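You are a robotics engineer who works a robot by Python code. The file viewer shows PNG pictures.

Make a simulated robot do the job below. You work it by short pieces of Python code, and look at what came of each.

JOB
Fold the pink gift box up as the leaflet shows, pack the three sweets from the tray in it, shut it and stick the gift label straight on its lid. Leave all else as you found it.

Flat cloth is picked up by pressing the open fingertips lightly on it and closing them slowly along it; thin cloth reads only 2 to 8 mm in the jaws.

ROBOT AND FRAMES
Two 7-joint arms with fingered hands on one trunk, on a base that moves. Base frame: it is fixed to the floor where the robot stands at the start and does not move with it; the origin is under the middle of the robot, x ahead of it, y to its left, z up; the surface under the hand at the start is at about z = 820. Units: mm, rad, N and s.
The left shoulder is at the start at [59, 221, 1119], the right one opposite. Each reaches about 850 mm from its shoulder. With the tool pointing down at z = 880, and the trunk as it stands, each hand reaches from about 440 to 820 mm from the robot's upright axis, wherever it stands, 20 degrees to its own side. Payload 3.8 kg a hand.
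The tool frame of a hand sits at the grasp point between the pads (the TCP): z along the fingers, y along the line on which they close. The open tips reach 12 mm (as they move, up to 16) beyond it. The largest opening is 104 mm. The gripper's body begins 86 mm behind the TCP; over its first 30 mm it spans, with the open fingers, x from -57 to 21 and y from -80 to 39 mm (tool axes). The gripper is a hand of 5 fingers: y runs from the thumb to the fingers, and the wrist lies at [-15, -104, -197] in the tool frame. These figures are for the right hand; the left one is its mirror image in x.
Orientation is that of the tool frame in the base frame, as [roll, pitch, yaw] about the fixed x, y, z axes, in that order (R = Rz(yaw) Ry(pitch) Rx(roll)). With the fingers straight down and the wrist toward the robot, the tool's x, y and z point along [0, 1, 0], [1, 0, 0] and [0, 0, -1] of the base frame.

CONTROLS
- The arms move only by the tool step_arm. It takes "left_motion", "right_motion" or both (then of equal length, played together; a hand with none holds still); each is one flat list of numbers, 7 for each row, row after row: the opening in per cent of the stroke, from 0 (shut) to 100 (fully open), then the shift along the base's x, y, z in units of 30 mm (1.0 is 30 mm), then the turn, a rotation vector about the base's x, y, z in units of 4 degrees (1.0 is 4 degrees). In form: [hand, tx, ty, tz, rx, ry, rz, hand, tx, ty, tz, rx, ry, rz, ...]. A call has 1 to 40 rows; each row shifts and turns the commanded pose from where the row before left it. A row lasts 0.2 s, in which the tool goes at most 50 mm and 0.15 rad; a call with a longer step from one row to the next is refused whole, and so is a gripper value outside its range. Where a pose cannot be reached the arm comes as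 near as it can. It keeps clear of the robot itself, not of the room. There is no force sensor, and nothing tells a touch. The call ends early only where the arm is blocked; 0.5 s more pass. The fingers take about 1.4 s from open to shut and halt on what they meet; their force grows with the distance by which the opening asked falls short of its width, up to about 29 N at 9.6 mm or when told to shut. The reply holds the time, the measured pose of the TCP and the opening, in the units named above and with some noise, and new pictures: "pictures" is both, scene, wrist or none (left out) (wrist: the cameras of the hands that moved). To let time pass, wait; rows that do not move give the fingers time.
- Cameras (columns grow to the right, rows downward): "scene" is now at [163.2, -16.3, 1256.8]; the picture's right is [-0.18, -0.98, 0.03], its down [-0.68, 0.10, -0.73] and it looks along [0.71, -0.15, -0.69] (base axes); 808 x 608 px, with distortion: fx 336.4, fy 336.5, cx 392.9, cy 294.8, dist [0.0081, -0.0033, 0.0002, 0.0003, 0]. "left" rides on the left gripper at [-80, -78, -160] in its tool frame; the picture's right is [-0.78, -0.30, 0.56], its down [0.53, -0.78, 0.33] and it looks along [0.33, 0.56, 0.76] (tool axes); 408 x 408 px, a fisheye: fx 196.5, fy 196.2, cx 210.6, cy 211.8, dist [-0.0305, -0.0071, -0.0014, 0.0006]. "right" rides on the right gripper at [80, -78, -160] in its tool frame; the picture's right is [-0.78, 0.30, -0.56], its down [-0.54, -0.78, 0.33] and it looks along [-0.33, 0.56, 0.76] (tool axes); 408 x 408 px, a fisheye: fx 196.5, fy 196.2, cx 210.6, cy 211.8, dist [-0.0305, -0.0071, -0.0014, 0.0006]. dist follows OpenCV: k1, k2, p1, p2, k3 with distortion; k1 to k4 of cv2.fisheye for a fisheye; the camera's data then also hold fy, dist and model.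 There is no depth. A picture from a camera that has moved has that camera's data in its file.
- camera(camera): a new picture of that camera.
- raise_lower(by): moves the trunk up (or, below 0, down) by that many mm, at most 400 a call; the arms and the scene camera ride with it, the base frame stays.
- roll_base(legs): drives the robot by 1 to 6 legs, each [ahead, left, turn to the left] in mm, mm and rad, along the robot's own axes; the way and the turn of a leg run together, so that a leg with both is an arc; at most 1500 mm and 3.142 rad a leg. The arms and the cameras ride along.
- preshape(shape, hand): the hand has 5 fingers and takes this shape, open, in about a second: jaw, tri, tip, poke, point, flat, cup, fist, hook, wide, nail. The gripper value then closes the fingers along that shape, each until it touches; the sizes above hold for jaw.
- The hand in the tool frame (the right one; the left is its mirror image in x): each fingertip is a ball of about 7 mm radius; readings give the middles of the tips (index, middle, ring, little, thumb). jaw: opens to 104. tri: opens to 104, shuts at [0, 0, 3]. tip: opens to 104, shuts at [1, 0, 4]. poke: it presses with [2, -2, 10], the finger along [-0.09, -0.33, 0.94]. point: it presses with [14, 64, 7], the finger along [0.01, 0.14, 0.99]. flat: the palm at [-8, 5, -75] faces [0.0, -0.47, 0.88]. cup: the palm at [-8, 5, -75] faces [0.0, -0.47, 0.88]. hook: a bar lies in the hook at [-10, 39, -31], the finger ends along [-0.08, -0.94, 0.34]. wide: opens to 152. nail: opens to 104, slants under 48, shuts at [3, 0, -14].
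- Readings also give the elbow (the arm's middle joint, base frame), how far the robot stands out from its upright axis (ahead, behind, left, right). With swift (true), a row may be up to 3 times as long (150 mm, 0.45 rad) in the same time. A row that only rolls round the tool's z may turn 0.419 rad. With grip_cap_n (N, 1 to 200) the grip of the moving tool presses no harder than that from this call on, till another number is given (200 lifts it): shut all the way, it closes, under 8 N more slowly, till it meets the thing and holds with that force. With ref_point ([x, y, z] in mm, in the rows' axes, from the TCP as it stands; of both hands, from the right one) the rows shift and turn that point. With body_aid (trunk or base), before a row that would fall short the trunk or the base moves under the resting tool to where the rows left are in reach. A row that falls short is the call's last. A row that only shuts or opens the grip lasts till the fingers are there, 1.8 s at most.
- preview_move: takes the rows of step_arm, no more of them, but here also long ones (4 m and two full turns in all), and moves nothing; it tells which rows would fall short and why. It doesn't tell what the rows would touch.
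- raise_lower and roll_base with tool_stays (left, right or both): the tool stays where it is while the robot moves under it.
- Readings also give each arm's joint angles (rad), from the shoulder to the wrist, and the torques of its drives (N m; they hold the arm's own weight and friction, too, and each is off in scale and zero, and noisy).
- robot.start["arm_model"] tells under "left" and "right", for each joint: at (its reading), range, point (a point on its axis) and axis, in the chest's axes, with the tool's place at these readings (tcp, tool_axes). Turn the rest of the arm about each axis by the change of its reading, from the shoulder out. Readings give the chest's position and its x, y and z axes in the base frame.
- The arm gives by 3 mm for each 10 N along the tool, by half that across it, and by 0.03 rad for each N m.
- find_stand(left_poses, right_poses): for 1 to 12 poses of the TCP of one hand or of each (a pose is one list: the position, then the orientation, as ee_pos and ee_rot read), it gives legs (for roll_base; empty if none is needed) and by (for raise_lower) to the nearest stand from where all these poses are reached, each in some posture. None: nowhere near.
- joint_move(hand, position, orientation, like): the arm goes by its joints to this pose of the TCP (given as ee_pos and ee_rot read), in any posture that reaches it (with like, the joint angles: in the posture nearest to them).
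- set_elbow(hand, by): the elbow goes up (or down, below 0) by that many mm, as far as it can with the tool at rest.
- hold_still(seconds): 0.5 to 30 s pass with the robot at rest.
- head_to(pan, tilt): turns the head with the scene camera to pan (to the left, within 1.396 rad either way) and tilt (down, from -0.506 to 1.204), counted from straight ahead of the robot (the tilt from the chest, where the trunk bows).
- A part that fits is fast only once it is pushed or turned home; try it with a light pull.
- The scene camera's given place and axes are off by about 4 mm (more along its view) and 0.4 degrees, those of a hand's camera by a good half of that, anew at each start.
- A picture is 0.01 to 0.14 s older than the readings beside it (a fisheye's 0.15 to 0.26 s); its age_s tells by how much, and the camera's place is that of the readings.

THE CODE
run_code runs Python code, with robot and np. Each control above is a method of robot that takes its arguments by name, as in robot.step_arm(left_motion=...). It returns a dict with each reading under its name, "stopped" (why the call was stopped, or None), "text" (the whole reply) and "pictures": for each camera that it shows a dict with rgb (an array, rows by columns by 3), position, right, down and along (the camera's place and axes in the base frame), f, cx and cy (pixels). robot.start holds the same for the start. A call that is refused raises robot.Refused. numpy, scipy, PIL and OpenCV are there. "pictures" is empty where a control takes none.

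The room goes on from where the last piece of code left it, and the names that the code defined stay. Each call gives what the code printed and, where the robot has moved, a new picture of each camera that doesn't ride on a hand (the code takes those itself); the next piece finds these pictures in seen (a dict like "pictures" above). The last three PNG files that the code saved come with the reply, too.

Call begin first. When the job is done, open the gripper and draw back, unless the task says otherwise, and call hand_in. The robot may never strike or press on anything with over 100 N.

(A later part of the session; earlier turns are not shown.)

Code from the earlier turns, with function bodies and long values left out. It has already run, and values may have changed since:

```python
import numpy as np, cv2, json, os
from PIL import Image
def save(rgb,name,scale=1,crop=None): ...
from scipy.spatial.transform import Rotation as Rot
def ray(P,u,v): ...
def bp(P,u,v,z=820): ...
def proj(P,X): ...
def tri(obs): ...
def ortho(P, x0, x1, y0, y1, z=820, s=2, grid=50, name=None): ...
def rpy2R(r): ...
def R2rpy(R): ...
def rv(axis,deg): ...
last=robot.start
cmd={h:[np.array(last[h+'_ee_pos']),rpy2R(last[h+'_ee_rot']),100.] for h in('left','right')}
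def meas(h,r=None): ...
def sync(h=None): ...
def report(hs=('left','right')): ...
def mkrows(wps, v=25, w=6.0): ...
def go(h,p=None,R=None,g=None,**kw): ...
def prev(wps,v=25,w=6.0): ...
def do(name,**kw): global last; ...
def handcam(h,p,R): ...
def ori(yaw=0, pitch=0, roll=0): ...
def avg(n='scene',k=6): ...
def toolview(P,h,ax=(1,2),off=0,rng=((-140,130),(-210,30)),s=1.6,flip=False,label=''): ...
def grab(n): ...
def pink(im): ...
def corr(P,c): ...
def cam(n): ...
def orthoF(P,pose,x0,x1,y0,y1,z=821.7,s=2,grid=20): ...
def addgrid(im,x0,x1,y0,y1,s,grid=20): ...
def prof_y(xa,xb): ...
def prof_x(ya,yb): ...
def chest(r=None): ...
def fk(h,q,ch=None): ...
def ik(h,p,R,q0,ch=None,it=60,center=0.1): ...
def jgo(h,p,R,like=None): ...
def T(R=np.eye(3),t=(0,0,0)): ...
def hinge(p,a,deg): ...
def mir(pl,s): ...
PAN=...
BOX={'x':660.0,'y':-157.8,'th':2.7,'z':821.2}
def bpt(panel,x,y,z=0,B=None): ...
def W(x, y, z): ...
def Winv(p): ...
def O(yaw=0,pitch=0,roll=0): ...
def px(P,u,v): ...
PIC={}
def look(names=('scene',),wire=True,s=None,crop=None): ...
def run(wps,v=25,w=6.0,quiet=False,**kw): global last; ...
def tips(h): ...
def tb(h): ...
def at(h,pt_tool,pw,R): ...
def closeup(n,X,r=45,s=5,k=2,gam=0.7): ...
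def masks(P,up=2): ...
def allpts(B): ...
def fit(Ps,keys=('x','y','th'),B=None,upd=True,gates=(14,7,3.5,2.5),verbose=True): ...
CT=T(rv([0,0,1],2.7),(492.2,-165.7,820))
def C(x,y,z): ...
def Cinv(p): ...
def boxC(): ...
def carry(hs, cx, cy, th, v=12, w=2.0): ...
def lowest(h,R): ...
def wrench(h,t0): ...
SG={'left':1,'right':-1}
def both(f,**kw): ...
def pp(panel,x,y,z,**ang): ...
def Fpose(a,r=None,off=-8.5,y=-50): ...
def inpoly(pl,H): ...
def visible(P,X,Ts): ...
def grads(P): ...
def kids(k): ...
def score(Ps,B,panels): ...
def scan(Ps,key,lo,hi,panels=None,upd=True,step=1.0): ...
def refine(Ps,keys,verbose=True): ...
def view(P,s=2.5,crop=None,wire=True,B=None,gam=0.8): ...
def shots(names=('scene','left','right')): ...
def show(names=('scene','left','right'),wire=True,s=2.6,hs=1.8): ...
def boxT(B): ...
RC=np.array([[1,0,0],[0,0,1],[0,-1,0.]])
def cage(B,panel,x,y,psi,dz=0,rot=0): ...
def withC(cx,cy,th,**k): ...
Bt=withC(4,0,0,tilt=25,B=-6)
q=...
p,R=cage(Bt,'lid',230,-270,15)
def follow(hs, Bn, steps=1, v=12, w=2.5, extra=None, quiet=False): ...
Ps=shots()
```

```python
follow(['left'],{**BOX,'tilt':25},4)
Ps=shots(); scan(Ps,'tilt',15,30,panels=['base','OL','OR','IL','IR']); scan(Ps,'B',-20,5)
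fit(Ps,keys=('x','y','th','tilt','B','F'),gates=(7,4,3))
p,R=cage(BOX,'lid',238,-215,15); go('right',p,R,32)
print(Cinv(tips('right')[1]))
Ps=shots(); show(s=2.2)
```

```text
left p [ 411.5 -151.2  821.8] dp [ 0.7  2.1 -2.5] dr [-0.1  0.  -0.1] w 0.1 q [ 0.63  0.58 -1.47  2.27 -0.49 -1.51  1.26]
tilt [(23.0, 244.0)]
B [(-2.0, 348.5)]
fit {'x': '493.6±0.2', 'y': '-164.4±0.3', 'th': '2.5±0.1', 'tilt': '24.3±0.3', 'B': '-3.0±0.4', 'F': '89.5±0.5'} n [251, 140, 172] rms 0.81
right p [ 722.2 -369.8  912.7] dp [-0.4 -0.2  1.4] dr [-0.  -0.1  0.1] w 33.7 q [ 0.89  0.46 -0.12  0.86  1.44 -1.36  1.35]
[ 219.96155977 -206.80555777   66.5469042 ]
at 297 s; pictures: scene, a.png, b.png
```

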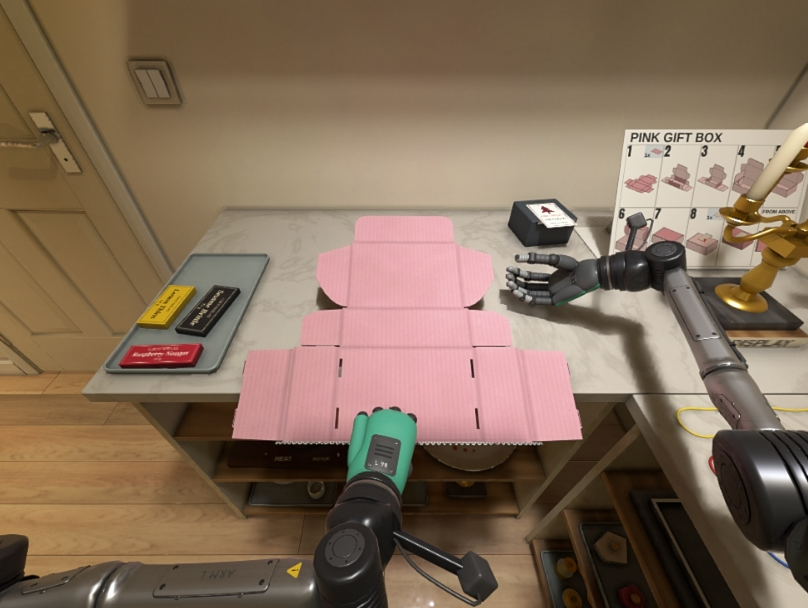

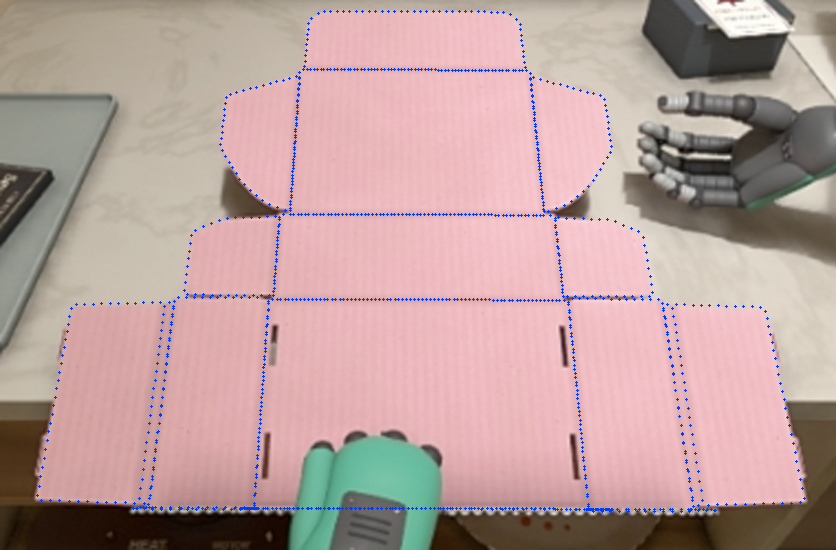

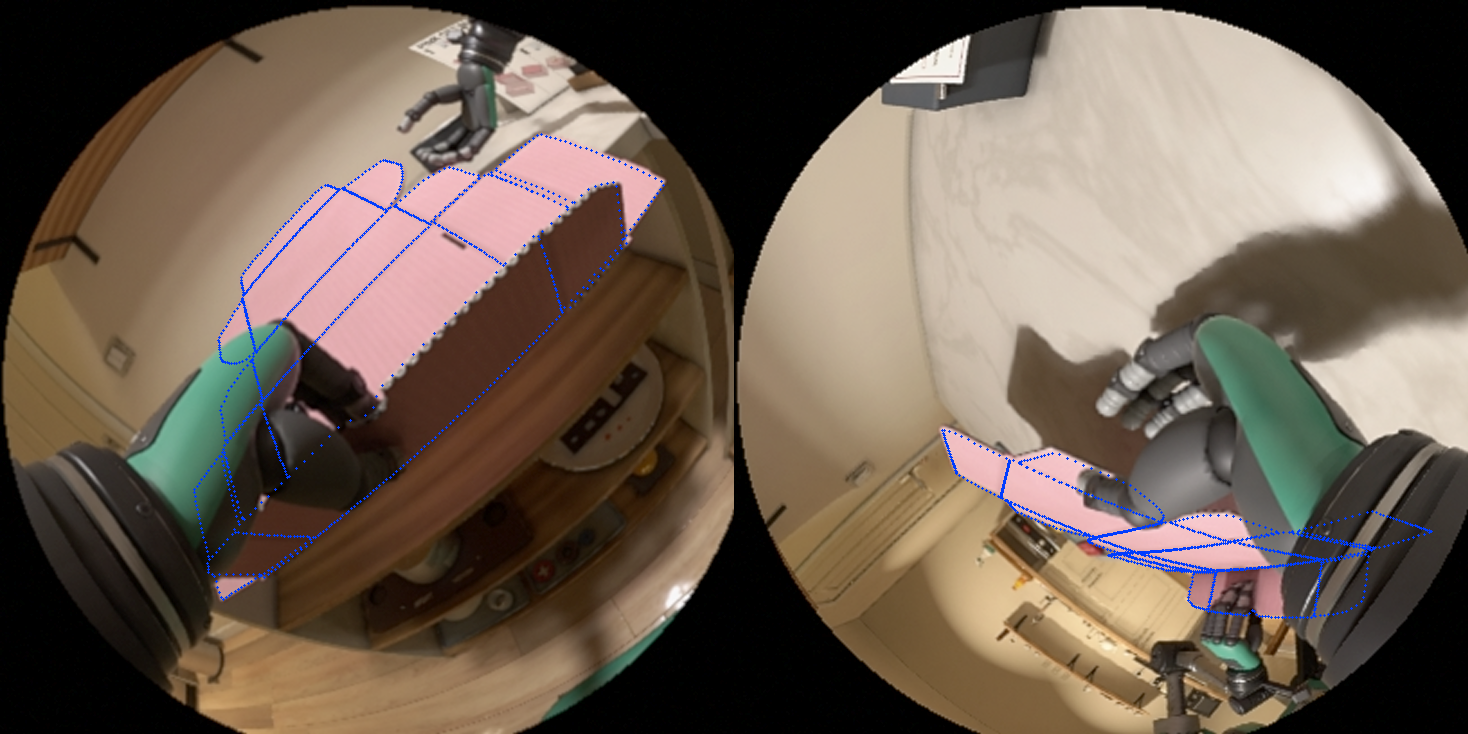

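```python
fc=bpt('base',-73.8,0)
BOX['slope']=BOX['tilt'];BOX['tilt']=0.
c=fc+rv([0,0,1],BOX['th'])@[73.8,0,0]; BOX['x'],BOX['y'],BOX['z']=map(float,c)
def boxT(B):
    Tb=T(rv([0,0,1],B['th']),(B['x'],B['y'],B['z']))
    if B.get('slope'): Tb=Tb@hinge((-73.8,0),(0,-1,0),B['slope'])
    if B.get('tilt'): Tb=CT@T(rv([0,-1,0],B['tilt']))@np.linalg.inv(CT)@Tb
    Ts={'base':Tb}
    for k,(par,p,a,pl) in PAN.items():
        if par: Ts[k]=Ts[par]@hinge(p,a,B[k])
    return Ts
print(Cinv(fc),boxC())
p,R=cage(BOX,'lid',238,-112,15,dz=8); go('right',p,R,25,v=15)
ex={'right':lambda B:(*cage(B,'lid',238,-112,15,dz=12),None)}
follow(['left'],withC(2,0,0,z=828,slope=19),3,extra=ex)
r=do('roll_base',legs=[[20,0,0]],tool_stays='both')
follow(['left'],withC(40,0,0,z=828,slope=19),2,extra=ex)
r=do('roll_base',legs=[[45,0,0]],tool_stays='both')
follow(['left'],withC(84,0,0,z=826,slope=19),2,extra=ex)
follow(['left'],withC(84,0,0,z=821.2,slope=19),1,extra=ex,v=3)
Ps=shots(); fit(Ps,keys=('x','y','th','slope','B'),gates=(10,7,4,3)); print(boxC()); show(s=2.2)
```

```text
[-66.43489347   1.43044352 -28.63758519] (array([7.4, 1.2]), -0.2)
right p [ 713.7 -269.2  918.6] dp [-1.4 -2.4 -0.5] dr [ 0.1 -0.1  0.1] w 27.3 q [ 0.78  0.38 -0.22  1.13  1.38 -1.23  1.58]
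left p [ 407.6 -153.1  858.9] dp [-0.9  1.8 -3.2] dr [0.1 0.1 0. ] w 0.1 q [ 0.68  0.54 -1.37  2.36 -0.3  -1.63  1.16]
right p [ 717.9 -267.6  932. ] dp [-1.6 -0.5 -0.9] dr [0.1 0.1 0.1] w 27.0 q [ 0.86  0.38 -0.24  1.1   1.36 -1.3   1.68]
left p [ 444.6 -152.8  858.9] dp [-1.9  0.3 -3.2] dr [-0.  -0.   0.1] w 0.1 q [ 0.7   0.53 -1.33  2.32 -0.25 -1.59  1.15]
right p [ 755.8 -265.6  932.6] dp [-1.7 -0.3 -0.3] dr [0.1 0.1 0.1] w 27.0 q [ 0.94  0.35 -0.25  0.96  1.36 -1.3   1.63]
left p [ 491.7 -150.2  857.9] dp [ 1.3  0.8 -2.2] dr [ 0.1  0.1 -0.1] w 0.1 q [ 0.69  0.53 -1.33  2.32 -0.26 -1.59  1.14]
right p [ 800.  -263.1  931.6] dp [-1.4  0.1  0.7] dr [0.1 0.1 0.3] w 27.0 q [ 0.93  0.34 -0.24  0.96  1.35 -1.3   1.62]
left p [ 489.7 -149.6  852.6] dp [-0.7  1.4 -2.7] dr [ 0.1 -0.  -0.1] w 0.1 q [ 0.68  0.53 -1.34  2.31 -0.27 -1.58  1.15]
right p [ 800.1 -263.9  926.8] dp [-1.3 -0.7  0.7] dr [0.2 0.2 0.1] w 27.0 q [ 0.93  0.34 -0.24  0.96  1.35 -1.3   1.62]
fit {'x': '574.4±0.2', 'y': '-163.1±0.3', 'th': '2.2±0.1', 'slope': '19.0±0.1', 'B': '-2.1±0.2'} n [204, 154, 156] rms 0.81
(array([82.3, -1.3]), -0.5)
at 307 s; pictures: scene, a.png, b.png
```

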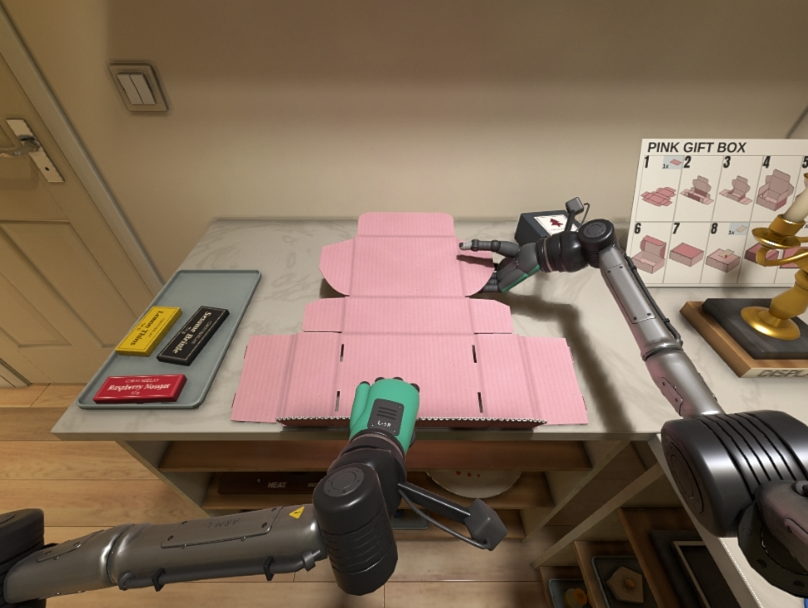

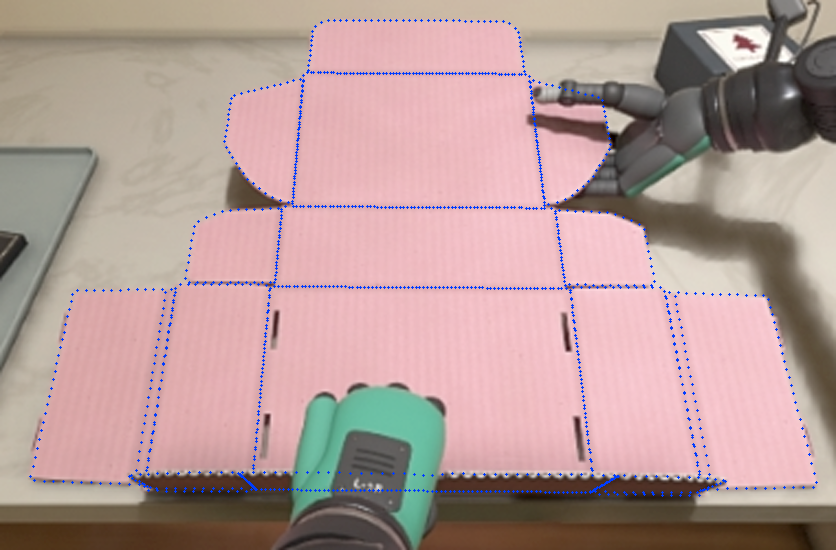

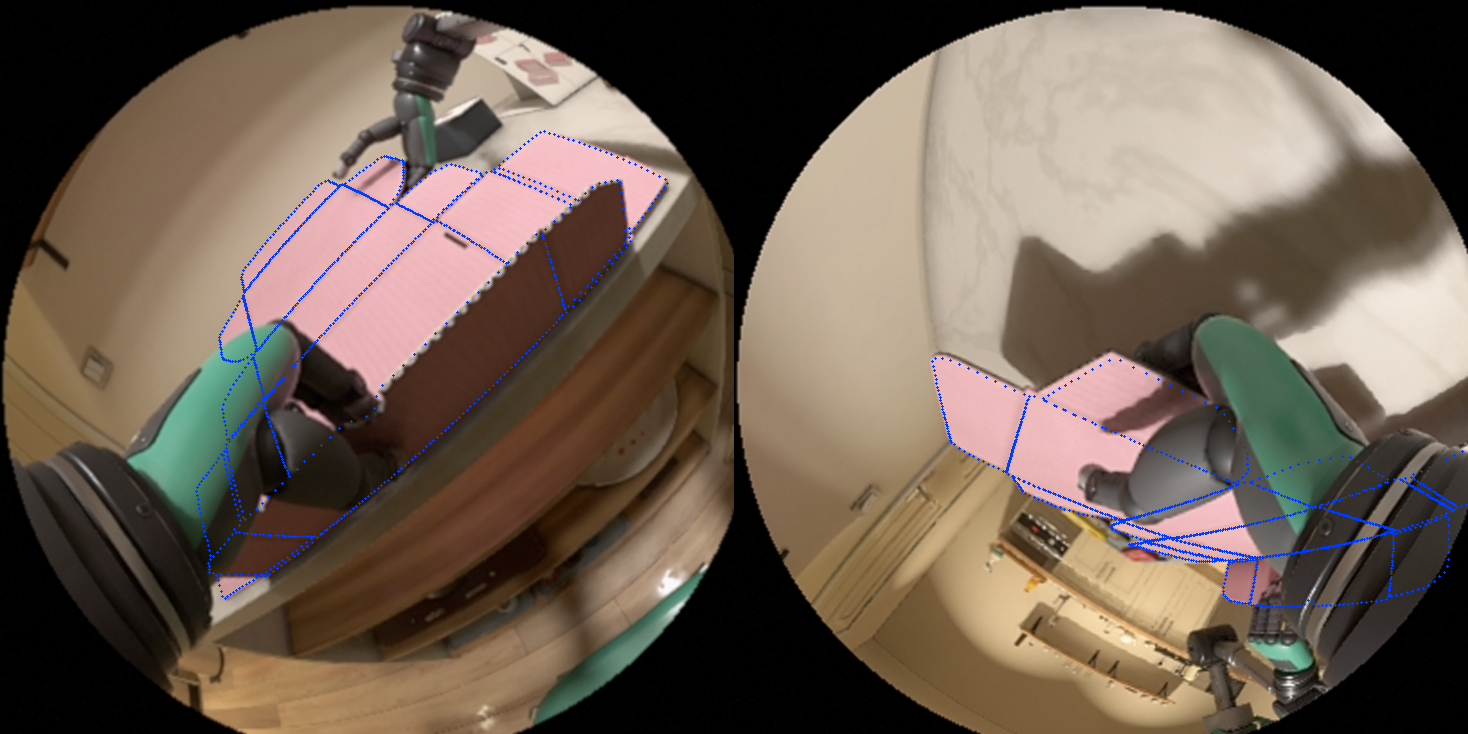

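```python
def onp(B,panel,pt,Rloc):
    Tp=boxT(B)[panel]; return (Tp@np.r_[pt,1])[:3],Tp[:3,:3]@Rloc
Ll=ori(0,4)
go('left',g=12,quiet=True); go('left',g=50,quiet=True); go('left',g=100,quiet=True)
go('left',*onp(BOX,'base',[-55,-45,25],Ll),v=15)
go('left',*onp(BOX,'base',[-55,-45,11],Ll),v=6)
wp={'left':[],'right':[]}
for f in np.linspace(0.2,1,5):
    Bi={**BOX,'slope':19*(1-f),'B':-2+30*f,'lid':14*f}
    wp['left'].append((*onp(Bi,'base',[-55,-45,11-7*f],Ll),None)); wp['right'].append((*cage(Bi,'lid',238,-112,15,dz=12),None))
run(wp,v=8,w=2.5); BOX.update(Bi)
print(tb('left'))
Ps=shots(); fit(Ps,keys=('x','y','th','B','lid'),gates=(14,7,4,3)); print(boxC()); show(s=2.2)
```

```text
left p [ 511.9 -209.3  847.7] dp [-0.2  1.2 -3.3] dr [-0.   0.3 -0.3] w 98.6 q [ 0.67  0.24 -1.37  2.05 -0.44 -1.69  1.29]
left p [ 514.5 -208.6  834.1] dp [-2.1  1.8 -3.6] dr [ 0.1  0.3 -0.1] w 98.6 q [ 0.67  0.26 -1.38  2.03 -0.44 -1.66  1.32]
left p [ 520.4 -210.1  828.8] dp [-0.8  0.1  3.6] dr [-0.1 -1.6 -0.1] w 98.5 q [ 0.68  0.18 -1.18  1.96 -0.11 -1.71  1.17]
right p [ 774.1 -269.3  926.7] dp [-2.4 -1.9  1.1] dr [-0.  -0.1  0.2] w 27.4 q [ 0.66  0.32 -0.1   1.21  1.44 -1.06  1.2 ]
[[   2.7  -50.6   11.2]
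 [   4.7  -33.    10.5]
 [   4.3  -16.5   14.8]
 [  -0.5   -2.4   32.4]
 [-114.6  -44.7    1.6]]
fit {'x': '577.4±0.2', 'y': '-163.7±0.2', 'th': '1.8±0.1', 'B': '32.6±0.5', 'lid': '8.6±0.7'} n [206, 160, 176] rms 0.86
(array([85.2, -2. ]), -0.9)
at 320 s; pictures: scene, a.png, b.png
```

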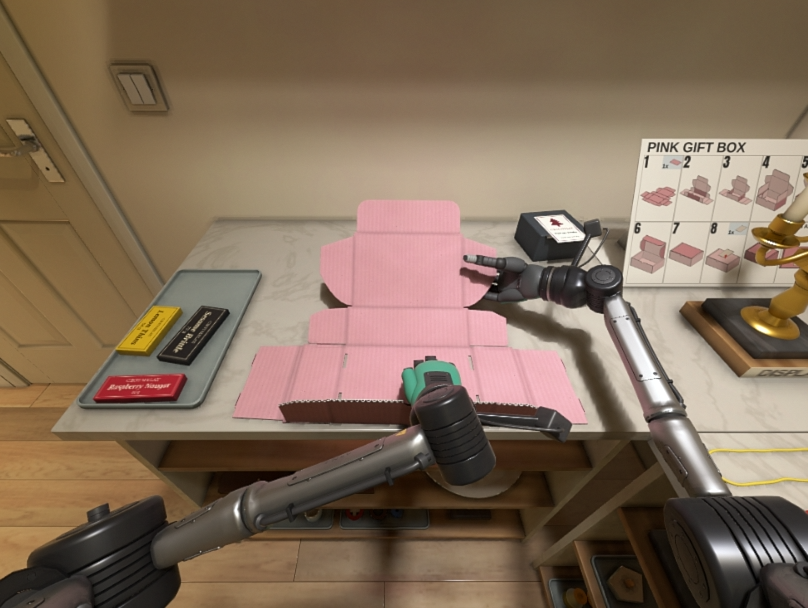

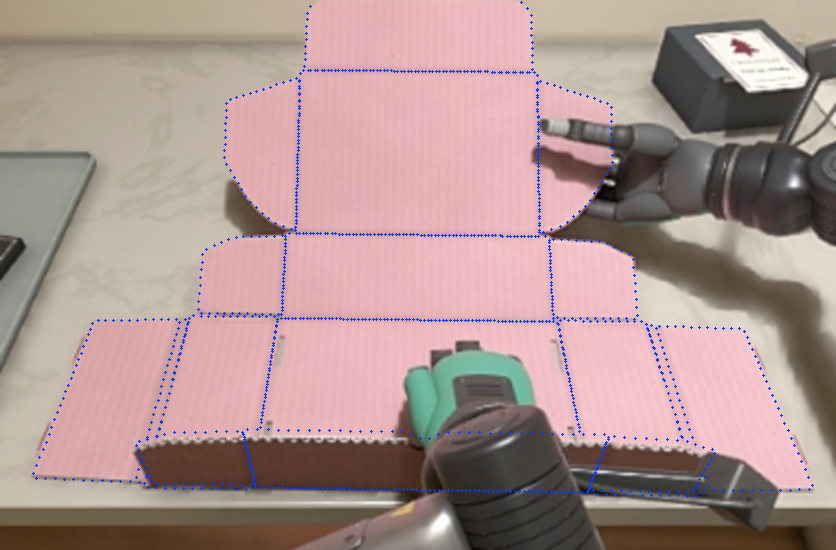

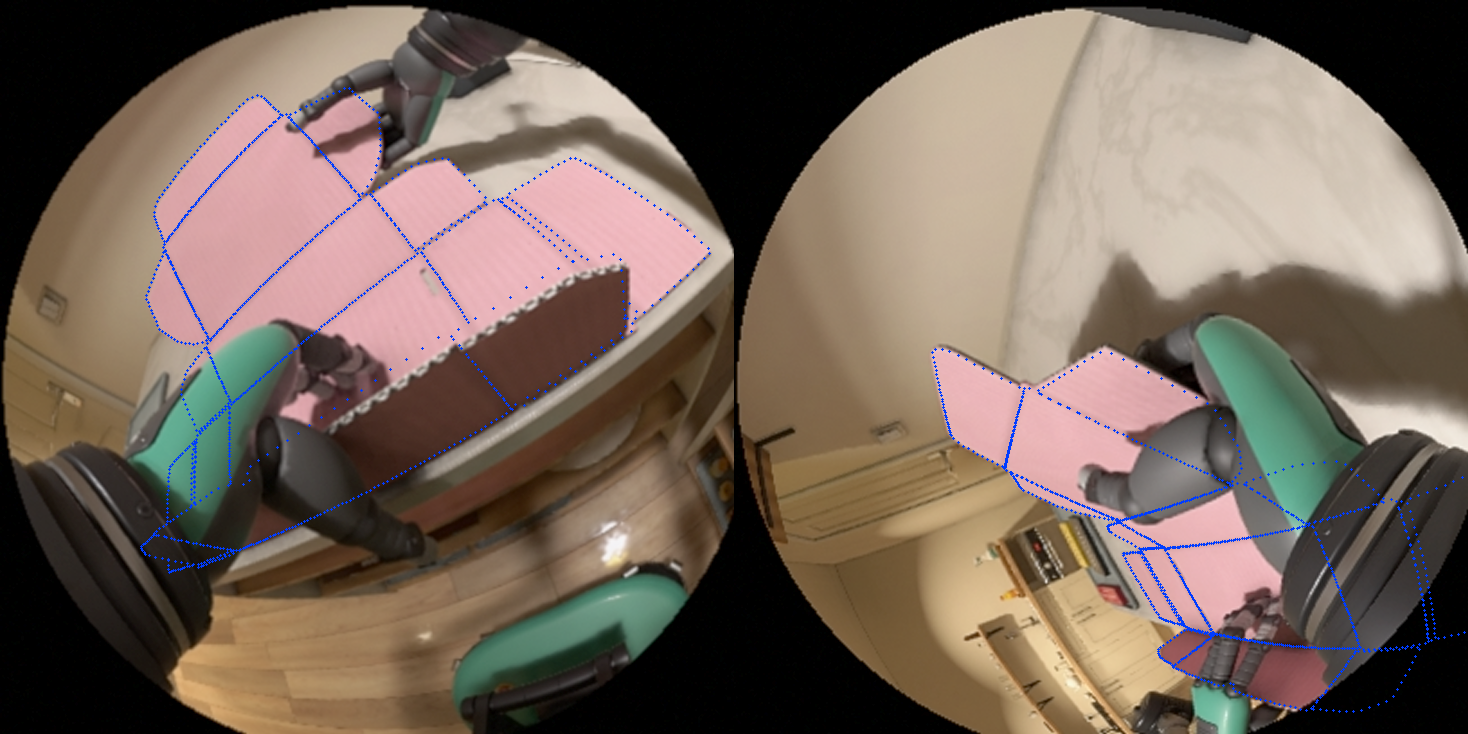

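```python
scan(Ps,'F',70,95)
def Bpose(a):
    f=np.clip((a-33)/60,0,1); g=np.clip((a-85)/40,0,1)
    Bi={**BOX,'B':a,'lid':9-2*f}
    return (*cage(Bi,'lid',238-40*f,-110,15-27*f,dz=13+g,rot=15*g),25+20*g)
ok=prev({'right':[Bpose(a) for a in range(40,128,8)]})
run({'right':[Bpose(a) for a in range(40,97,7)]},v=15,w=4); BOX.update(B=96,lid=7)
print(tb('left'))
Ps=shots(); fit(Ps,keys=('x','y','th','B','lid'),gates=(14,7,4,3)); print(boxC()); show(s=2.2)
```

```text
F [(85.0, 86.8)]
every row is in reach
right fingertips at the last pose, as now bent (base frame): [[591.0, -269.0, 930.0], [597.0, -272.0, 915.0], [604.0, -279.0, 900.0], [612.0, -294.0, 891.0], [555.0, -272.0, 908.0]]
right p [ 619.8 -274.2  941.2] dp [-2.6 -1.8  0.5] dr [ 0.   0.2 -0.2] w 31.2 q [ 0.12  0.32  0.12  1.85  1.6  -0.97  0.17]
[[   0.5  -49.5   11.2]
 [   1.1  -32.9   10.8]
 [   1.8  -15.3   14.8]
 [  -3.1   -1.3   32.4]
 [-116.9  -44.6    1.6]]
fit {'x': '577.3±0.2', 'y': '-163.0±0.3', 'th': '1.6±0.1', 'B': '97.5±0.4', 'lid': '5.0±0.6'} n [119, 58, 78] rms 0.83
(array([85.2, -1.3]), -1.1)
at 324 s; pictures: scene, a.png, b.png
```

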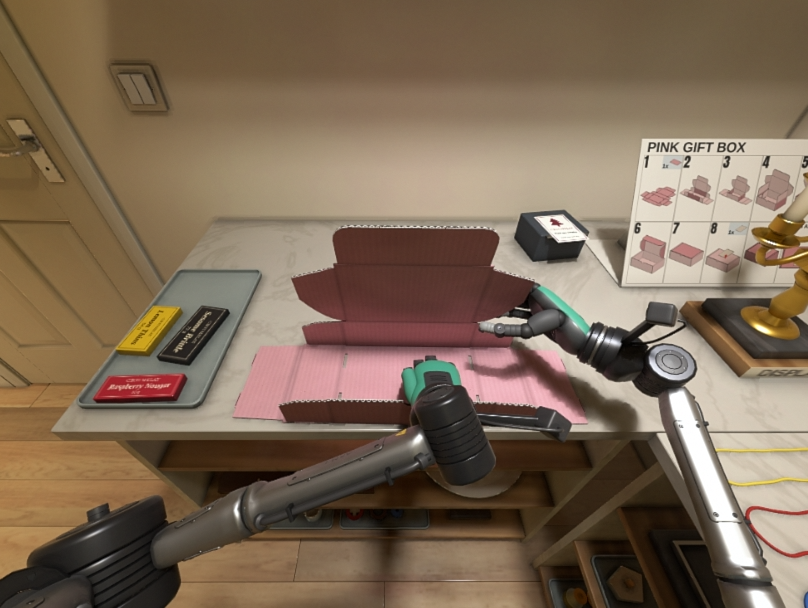

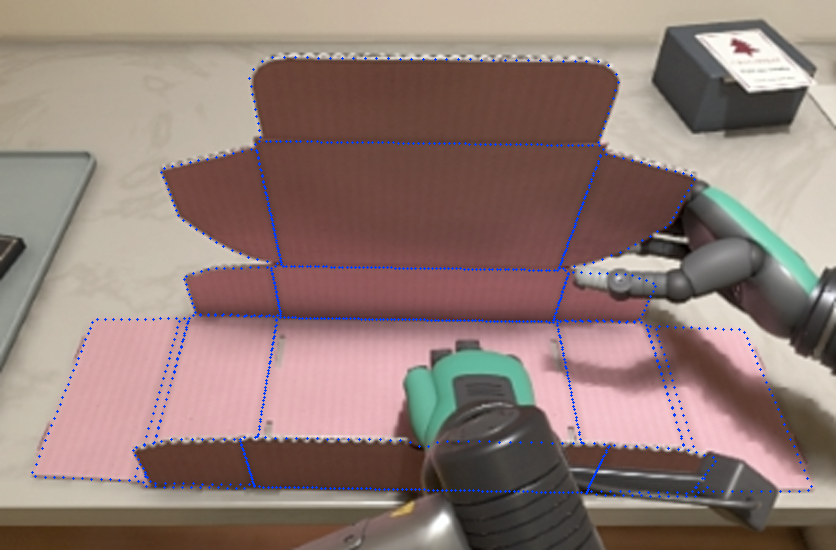

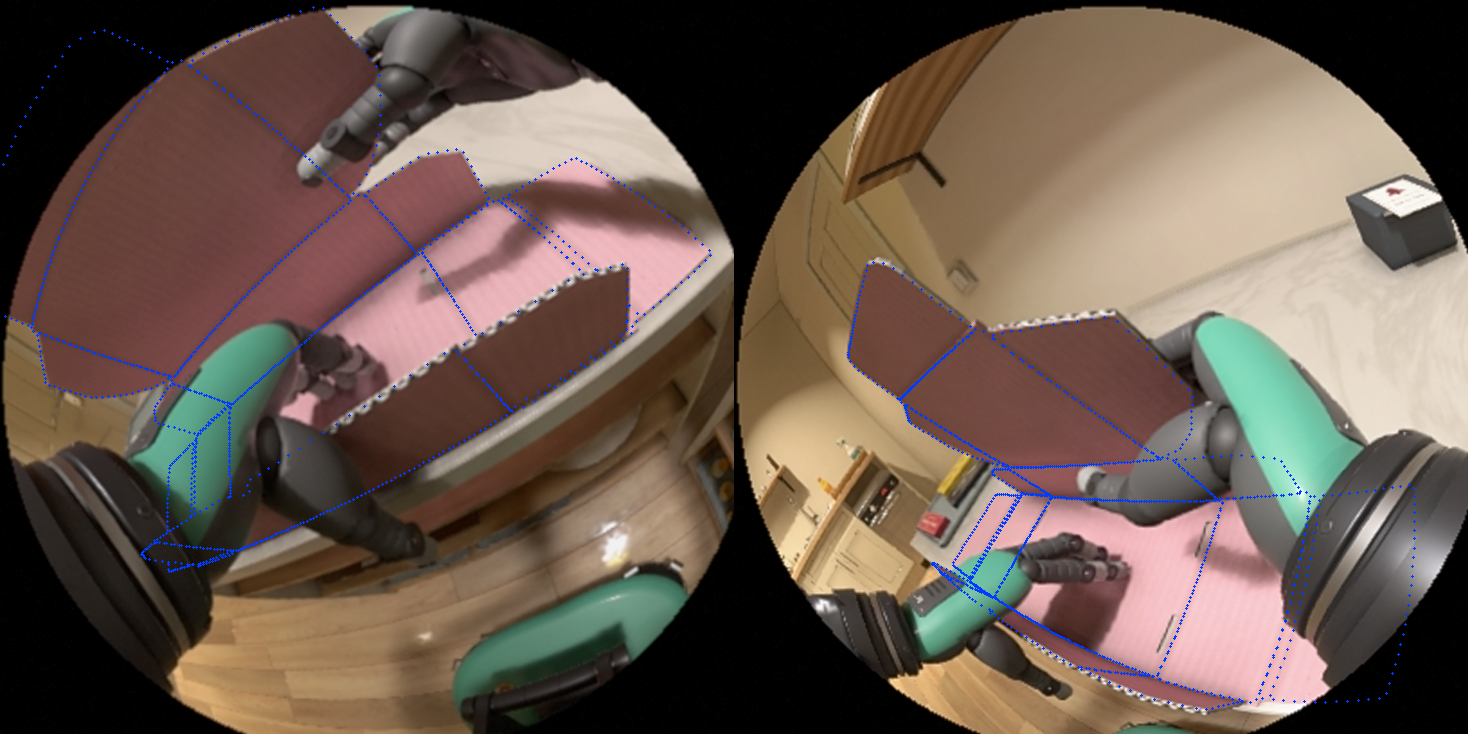

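```python
run({'right':[Bpose(a) for a in (103,110,116,121)]},v=12,w=4); BOX.update(B=122,lid=5)
do('hold_still',seconds=0.6)
Ps=shots(); fit(Ps,keys=('B','lid'),gates=(14,7,4,3)); print(tb('left')[0]); im1=view(PIC['scene'],s=1.8)
def Bpose2(a):
    Bi={**BOX,'B':a,'lid':0}
    return (*cage(Bi,'lid',198,-112,-12,dz=0,rot=0),55)
run({'right':[Bpose(110),Bpose2(100),Bpose2(90)]},v=12,w=4); BOX.update(B=88,lid=0)
do('hold_still',seconds=0.6)
Ps=shots(); fit(Ps,keys=('x','y','th','B','lid'),gates=(14,7,4,3)); print(boxC()); Image.fromarray(np.hstack([im1,view(PIC['scene'],s=1.8)])).save('a.png')
```

```text
right p [ 572.  -273.9  917.5] dp [-2.  -0.8  2. ] dr [-0.1  0.1 -0.4] w 43.7 q [-0.06  0.19  0.21  1.88  1.81 -1.01 -0.33]
fit {'B': '121.3±0.4', 'lid': '4.9±0.6'} n [87, 37, 25] rms 1.0
[  0.9 -50.   11.4]
right p [ 653.4 -272.1  946.6] dp [-0.8  0.8  1.2] dr [-0.1  0.2  0.3] w 57.0 q [ 0.26  0.43  0.02  1.75  1.56 -0.96  0.39]
fit {'x': '577.3±0.2', 'y': '-163.8±0.2', 'th': '1.7±0.1', 'B': '81.3±0.5', 'lid': '-0.0±0.7'} n [204, 102, 163] rms 1.0
(array([85.1, -2.1]), -1.0)
at 330 s; pictures: scene, a.png
```

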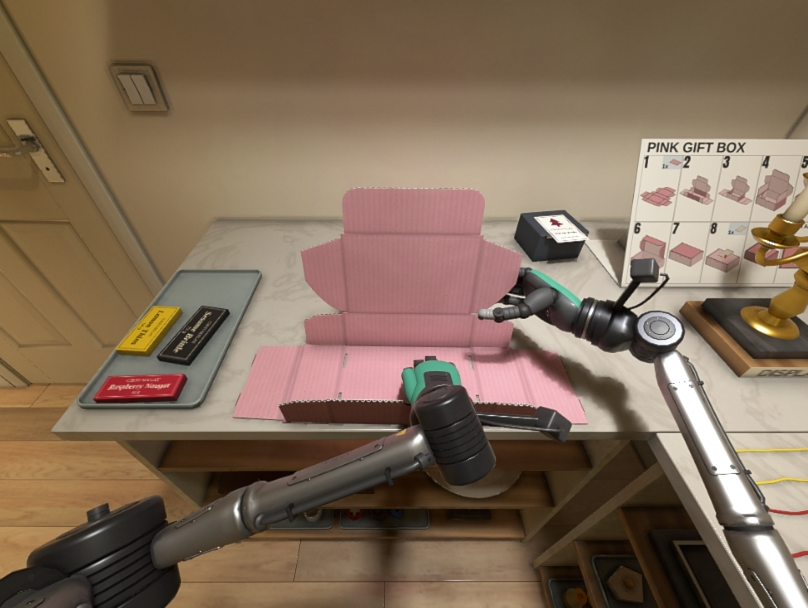

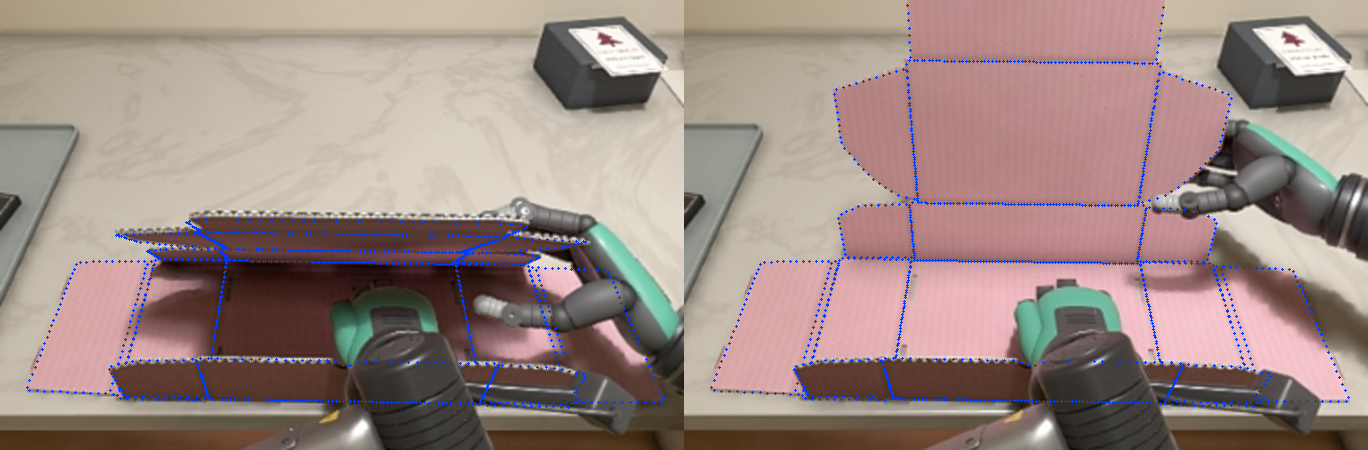

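```python
run({'right':[Bpose2(80)]},v=12,w=4)
Ps=shots(); fit(Ps,keys=('B','lid'),gates=(14,7,4,3))
run({'right':[Bpose2(90),Bpose(105)]+[Bpose(a) for a in (112,119,125,130)]},v=12,w=4); BOX.update(B=130,lid=5)
do('hold_still',seconds=1)
Ps=shots(); fit(Ps,keys=('B','lid'),gates=(14,7,4,3)); print(tb('left')[0]); im1=view(PIC['scene'],s=1.8)
run({'right':[Bpose(120),Bpose(110),Bpose2(100),Bpose2(85)]},v=12,w=4); BOX.update(B=88,lid=0)
do('hold_still',seconds=0.6)
Ps=shots(); fit(Ps,keys=('x','y','th','B','lid'),gates=(14,7,4,3)); print(boxC()); Image.fromarray(np.hstack([im1,view(PIC['scene'],s=1.8)])).save('a.png')
```

```text
right p [ 673.5 -273.3  944.3] dp [-2.5 -0.5  0.8] dr [-0.1 -0.   0.2] w 57.0 q [ 0.38  0.47 -0.05  1.66  1.51 -1.02  0.59]
fit {'B': '80.0±0.4', 'lid': '0.1±0.6'} n [206, 100, 166] rms 0.9
right p [ 558.2 -275.9  901.6] dp [-2.3 -1.5 -0.1] dr [-0.  -0.1 -0.1] w 45.4 q [-0.09  0.2   0.19  1.82  1.97 -1.02 -0.6 ]
fit {'B': '128.7±0.1', 'lid': '6.7±0.2'} n [265, 34, 27] rms 0.76
[  0.9 -49.5  10.3]
right p [ 662.4 -272.4  946.3] dp [-2.9  0.8  1.4] dr [-0.1  0.3  0.3] w 54.5 q [ 0.32  0.55 -0.09  1.71  1.61 -0.9   0.5 ]
fit {'x': '577.2±0.2', 'y': '-163.6±0.2', 'th': '1.7±0.0', 'B': '94.9±0.3', 'lid': '0.5±0.5'} n [193, 98, 138] rms 0.95
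(array([85. , -1.9]), -1.0)
at 339 s; pictures: scene, a.png
```

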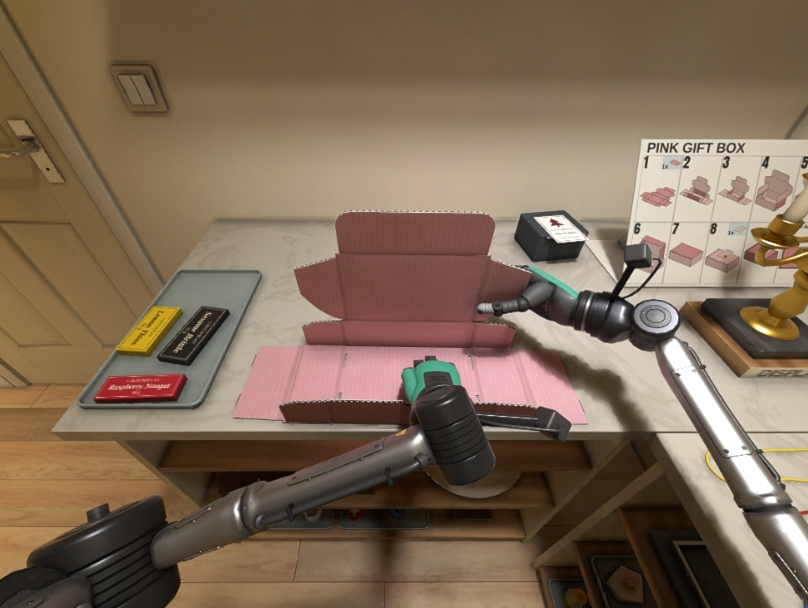

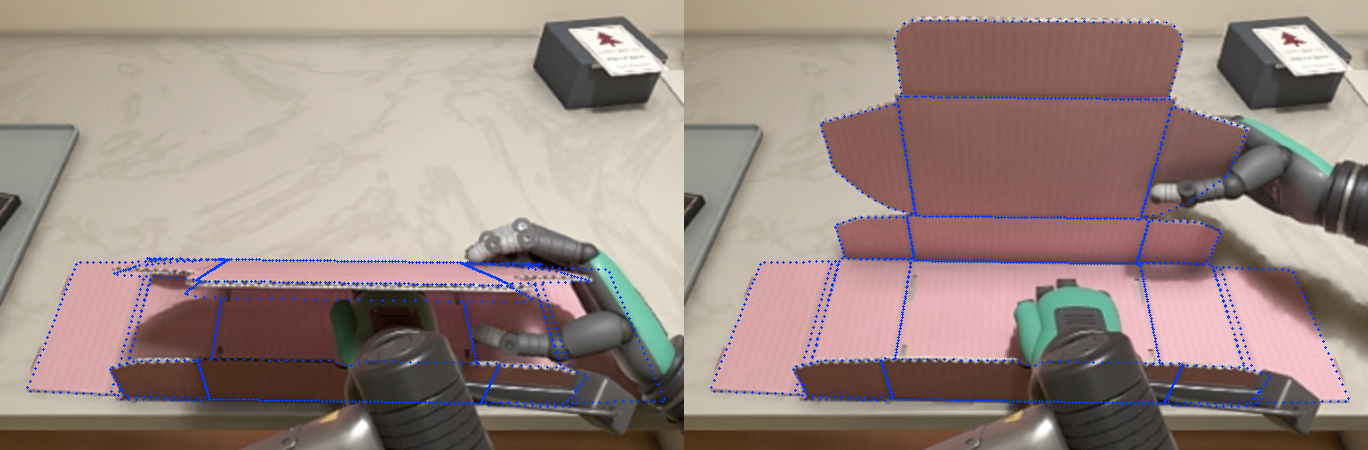

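```python
do('hold_still',seconds=5)
Ps=shots(); fit(Ps,keys=('B','lid'),gates=(7,4,3))
for a in (66,60,54,48):
    B0=BOX['B']
    run({'right':[Bpose2(x) for x in np.linspace(80,a,4)]},v=12,w=4,quiet=True); do('hold_still',seconds=0.5); BOX['B']=a+15
    Ps=shots(('scene','right')); fit(Ps,keys=('B','lid'),gates=(14,7,4,3))
    run({'right':[Bpose2(x) for x in (70,78,85)]},v=12,w=4,quiet=True); do('hold_still',seconds=1); BOX.update(B=B0-2,lid=0)
    Ps=shots(('scene','right')); fit(Ps,keys=('B','lid'),gates=(14,7,4,3))
    if BOX['B']<90.5: break
Ps=shots(); scan(Ps,'F',75,95); scan(Ps,'eBR',-10,30);show(('scene',),s=2.2)
```

```text
fit {'B': '94.8±0.3', 'lid': '0.6±0.4'} n [193, 99, 143] rms 0.91
fit {'B': '76.6±0.5', 'lid': '1.1±0.7'} n [219, 166] rms 0.88
fit {'B': '81.6±0.4', 'lid': '0.1±0.6'} n [194, 172] rms 0.8
F [(85.0, 103.8), (95.0, 25.2)]
eBR [(1.0, 31.2), (30.0, 26.1)]
at 350 s; pictures: scene, a.png
```

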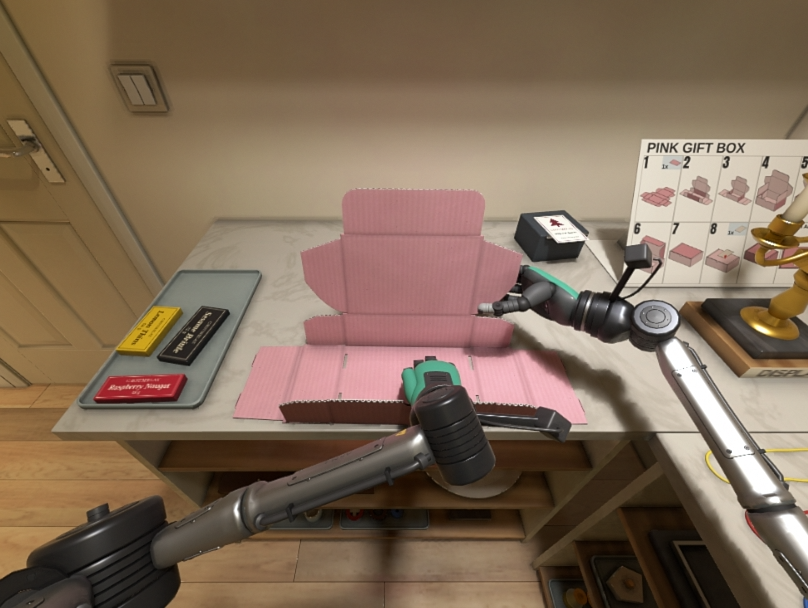

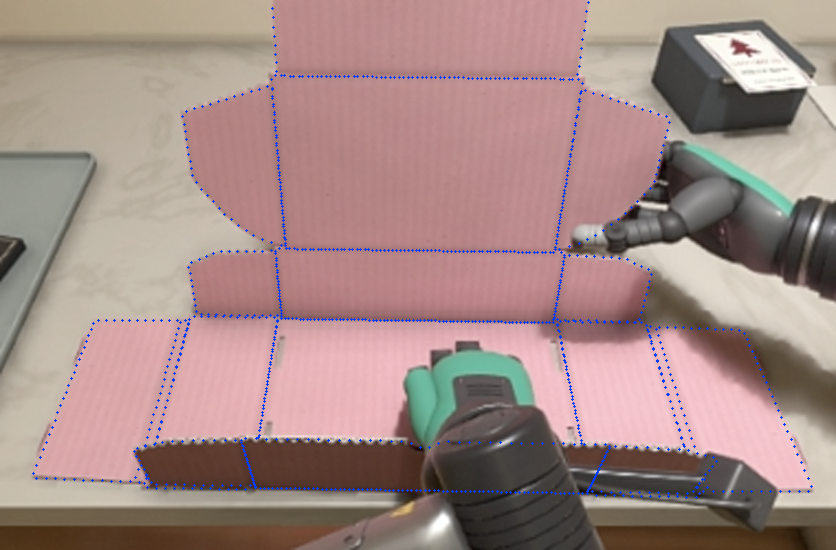

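```python
BOX['eBR']=0
for a in (98,103,108,113):
    run({'right':[Bpose2(x) for x in np.linspace(88,a,3)]},v=12,w=4,quiet=True); do('hold_still',seconds=0.5); BOX['B']=a-8
    Ps=shots(('scene','right')); fit(Ps,keys=('B','lid'),gates=(14,7,4,3))
    run({'right':[Bpose2(x) for x in (92,85)]},v=12,w=4,quiet=True); do('hold_still',seconds=1); BOX.update(B=86,lid=0)
    Ps=shots(('scene','right')); fit(Ps,keys=('B','lid'),gates=(14,7,4,3))
    if BOX['B']>88: break
```

```text
fit {'B': '89.9±0.4', 'lid': '-0.3±0.6'} n [197, 165] rms 0.98
fit {'B': '89.5±0.4', 'lid': '0.1±0.5'} n [201, 161] rms 0.95
at 354 s; pictures: scene
```

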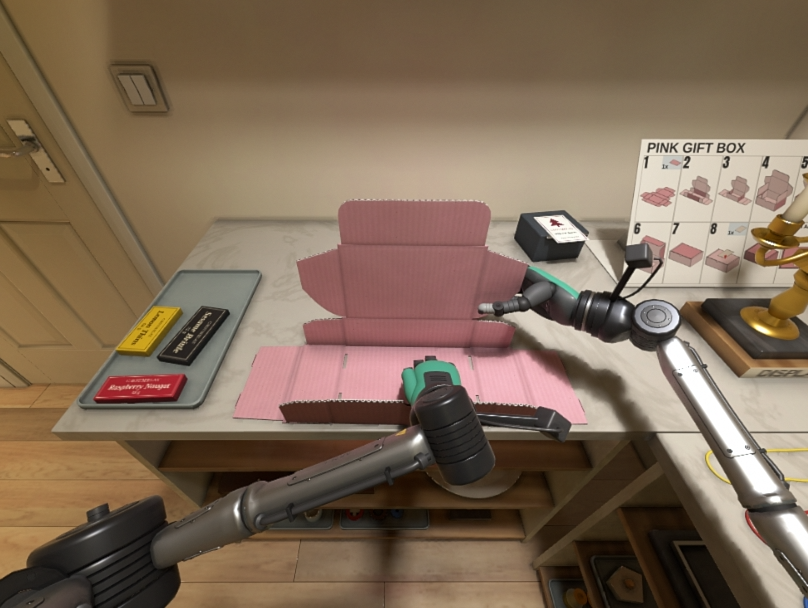

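```python
go('right',cmd['right'][0]+C(0,-110,20)-C(0,0,0),v=20)
go('left',*onp(BOX,'base',[-55,-45,30],Ll),v=8,quiet=True)
go('left',*onp(BOX,'base',[-55,15,30],Ll),v=15,quiet=True)
go('right',W(0,-260,90),O(70,40))
do('roll_base',legs=[[-20,0,0]],tool_stays='both')
do('preshape',shape='poke',hand='right'); cmd['right'][2]=100
go('left',*onp(BOX,'base',[-55,15,5],Ll),v=6); print(tb('left')[:2])
PK={'right':np.array([1.2,0.3,2.9]),'left':np.array([-1.2,0.3,2.9])}
def earpose(h,fb,e,z=33,rho=54,off=8.5,yaw=None,pitch=40):
    s=SG[h]; f=-1 if fb=='F' else 1; r=np.radians(e)
    d=np.array([-np.sin(r),np.cos(r)]); n=np.array([np.cos(r),np.sin(r)])
    q=np.array([73.8,112.3])+rho*d+off*n
    if yaw is None: yaw=np.interp(e,[0,90],[45,88]) if fb=='F' else np.interp(e,[0,60],[85,82])
    R=O(-s*yaw,pitch); return (at(h,PK[h],W(f*q[0],s*q[1],z),R),R,None)
run({'right':[earpose('right','F',-25,z=110),earpose('right','F',-25)]})
print(last['right_fingertips'],last['right_elbow'])
Ps=shots(); fit(Ps,gates=(7,4,3)); show(s=2.2)
```

```text
right p [ 668.2 -383.8  965.4] dp [-2.1 -0.8  0.5] dr [-0.2 -0.   0.2] w 57.0 q [ 0.34  0.66  0.08  1.54  1.82 -1.1   0.35]
right p [ 584.4 -423.3  911.2] dp [-0.5  0.2  1.2] dr [-0.   0.1 -0.2] w 57.0 q [ 0.21  0.6   0.31  1.6   1.88 -1.52 -1.27]
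left p [ 521.4 -149.9  828.3] dp [-0.4  0.4  2.1] dr [ 0. -1. -0.] w 98.1 q [ 0.64  0.36 -1.07  2.05 -0.02 -1.63  1.09]
[[ 3.2  9.8 10.1]
 [ 5.  26.4 10.8]]
right p [ 477.2 -327.8  857.2] dp [ 0.2 -1.2  2.2] dr [ 0.1  0.  -0.2] w 0.0 q [-0.44  0.21  0.35  2.26  1.52 -0.98 -1.17]
[[2.4, 1.0, 2.8], [-9.1, -4.2, -47.2], [-25.3, -7.1, -54.4], [-37.3, -7.9, -62.2], [6.6, -3.2, -42.0]] [19.5, -451.7, 905.1]
fit {'x': '576.5±0.2', 'y': '-163.5±0.2', 'th': '1.7±0.1'} n [231, 82, 127] rms 0.76
at 369 s; pictures: scene, a.png, b.png
```

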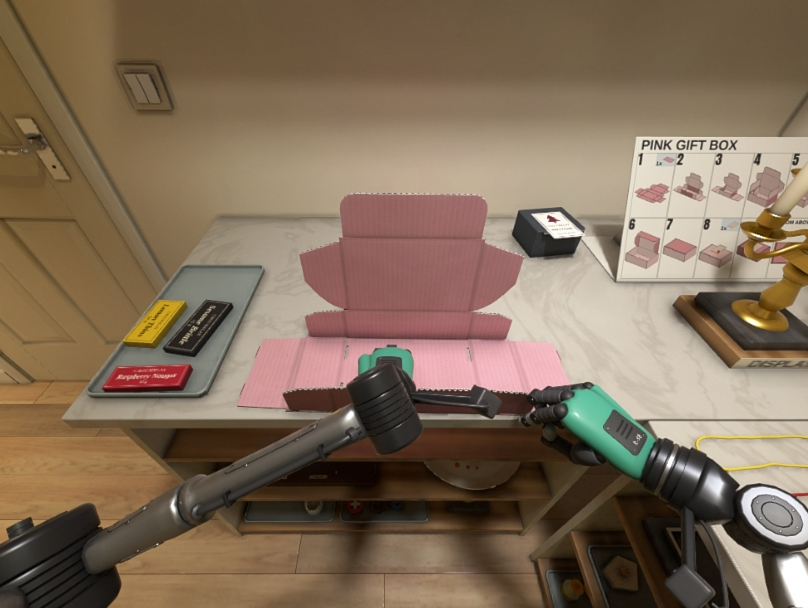

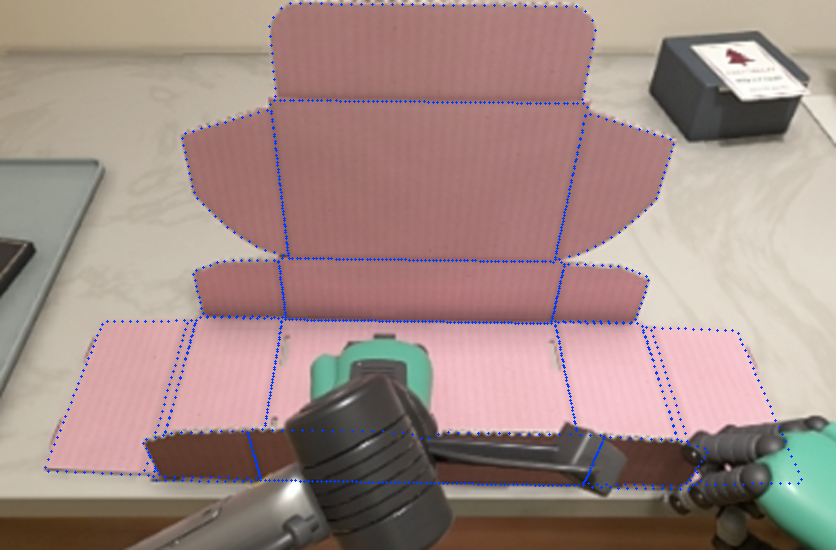

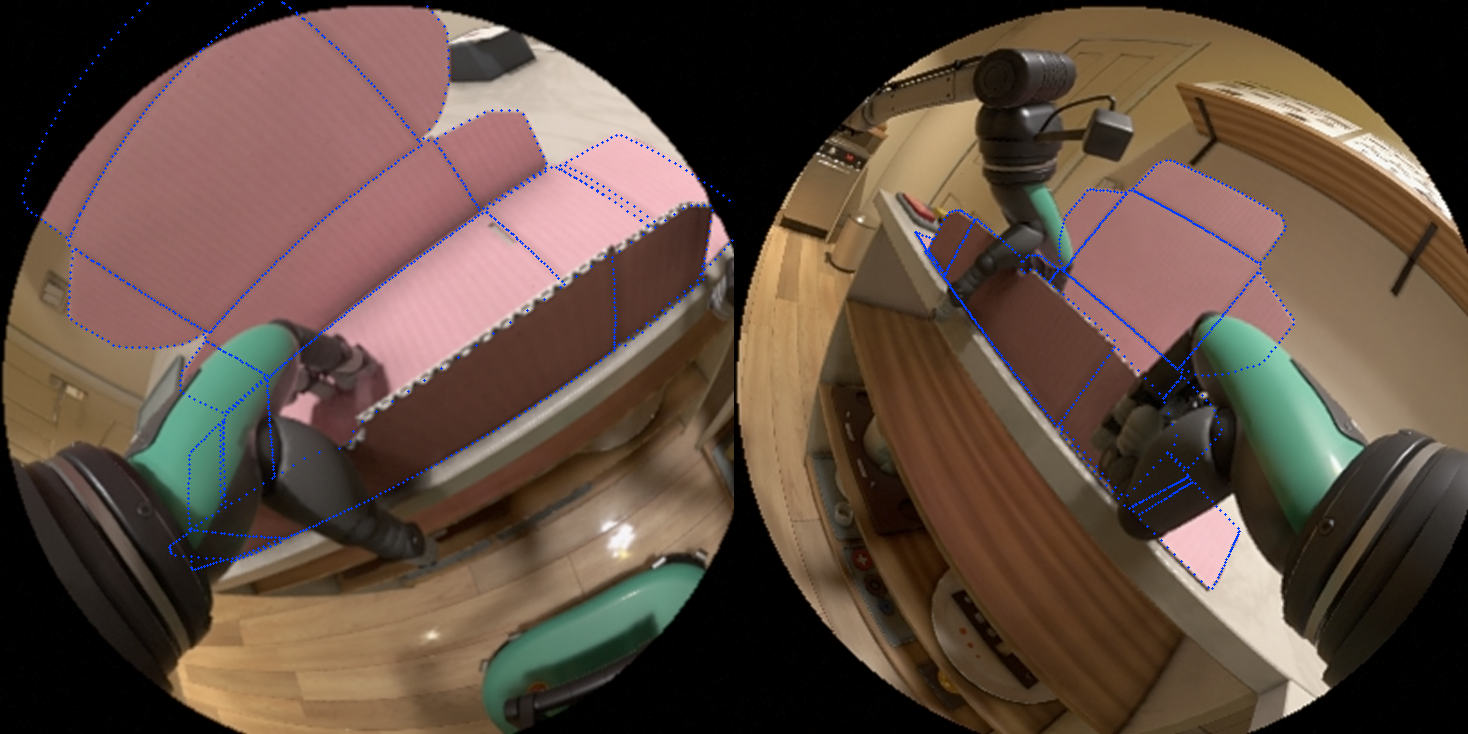

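```python
def report(hs=('left','right')):
    for h in hs:
        p,R=meas(h)
        e=Rot.from_matrix(R@cmd[h][1].T).as_rotvec()
        print(h[0].upper(),'dp',np.round(p-cmd[h][0],1),'dr',round(float(np.degrees(np.linalg.norm(e))),1),'w',last[h+'_gripper_width'],'q',np.round(last[h+'_joint angles'],1),'elb',np.round(last[h+'_elbow']).astype(int))
do('set_elbow',hand='right',by=60)
run({'right':[earpose('right','F',e) for e in range(-10,126,9)]},v=12,w=5)
do('hold_still',seconds=0.7)
Ps=shots(); fit(Ps,gates=(7,4,3)); scan(Ps,'F',80,105,panels=['F','eFL']); scan(Ps,'eFR',90,140); show(s=2.2)
```

```text
R dp [-0.2 -0.6  0.7] dr 0.3 w 0.0 q [ 0.4  0.6 -0.3  1.6  2.  -1.3 -1.4] elb [ 247 -534  932]
fit {'x': '577.0±0.1', 'y': '-163.4±0.2', 'th': '2.0±0.1'} n [255, 95, 180] rms 1.01
F [(87.0, 100.1), (104.0, 49.2)]
eFR [(122.0, 43.6), (106.0, 28.0), (101.0, 25.5)]
at 375 s; pictures: scene, a.png, b.png
```

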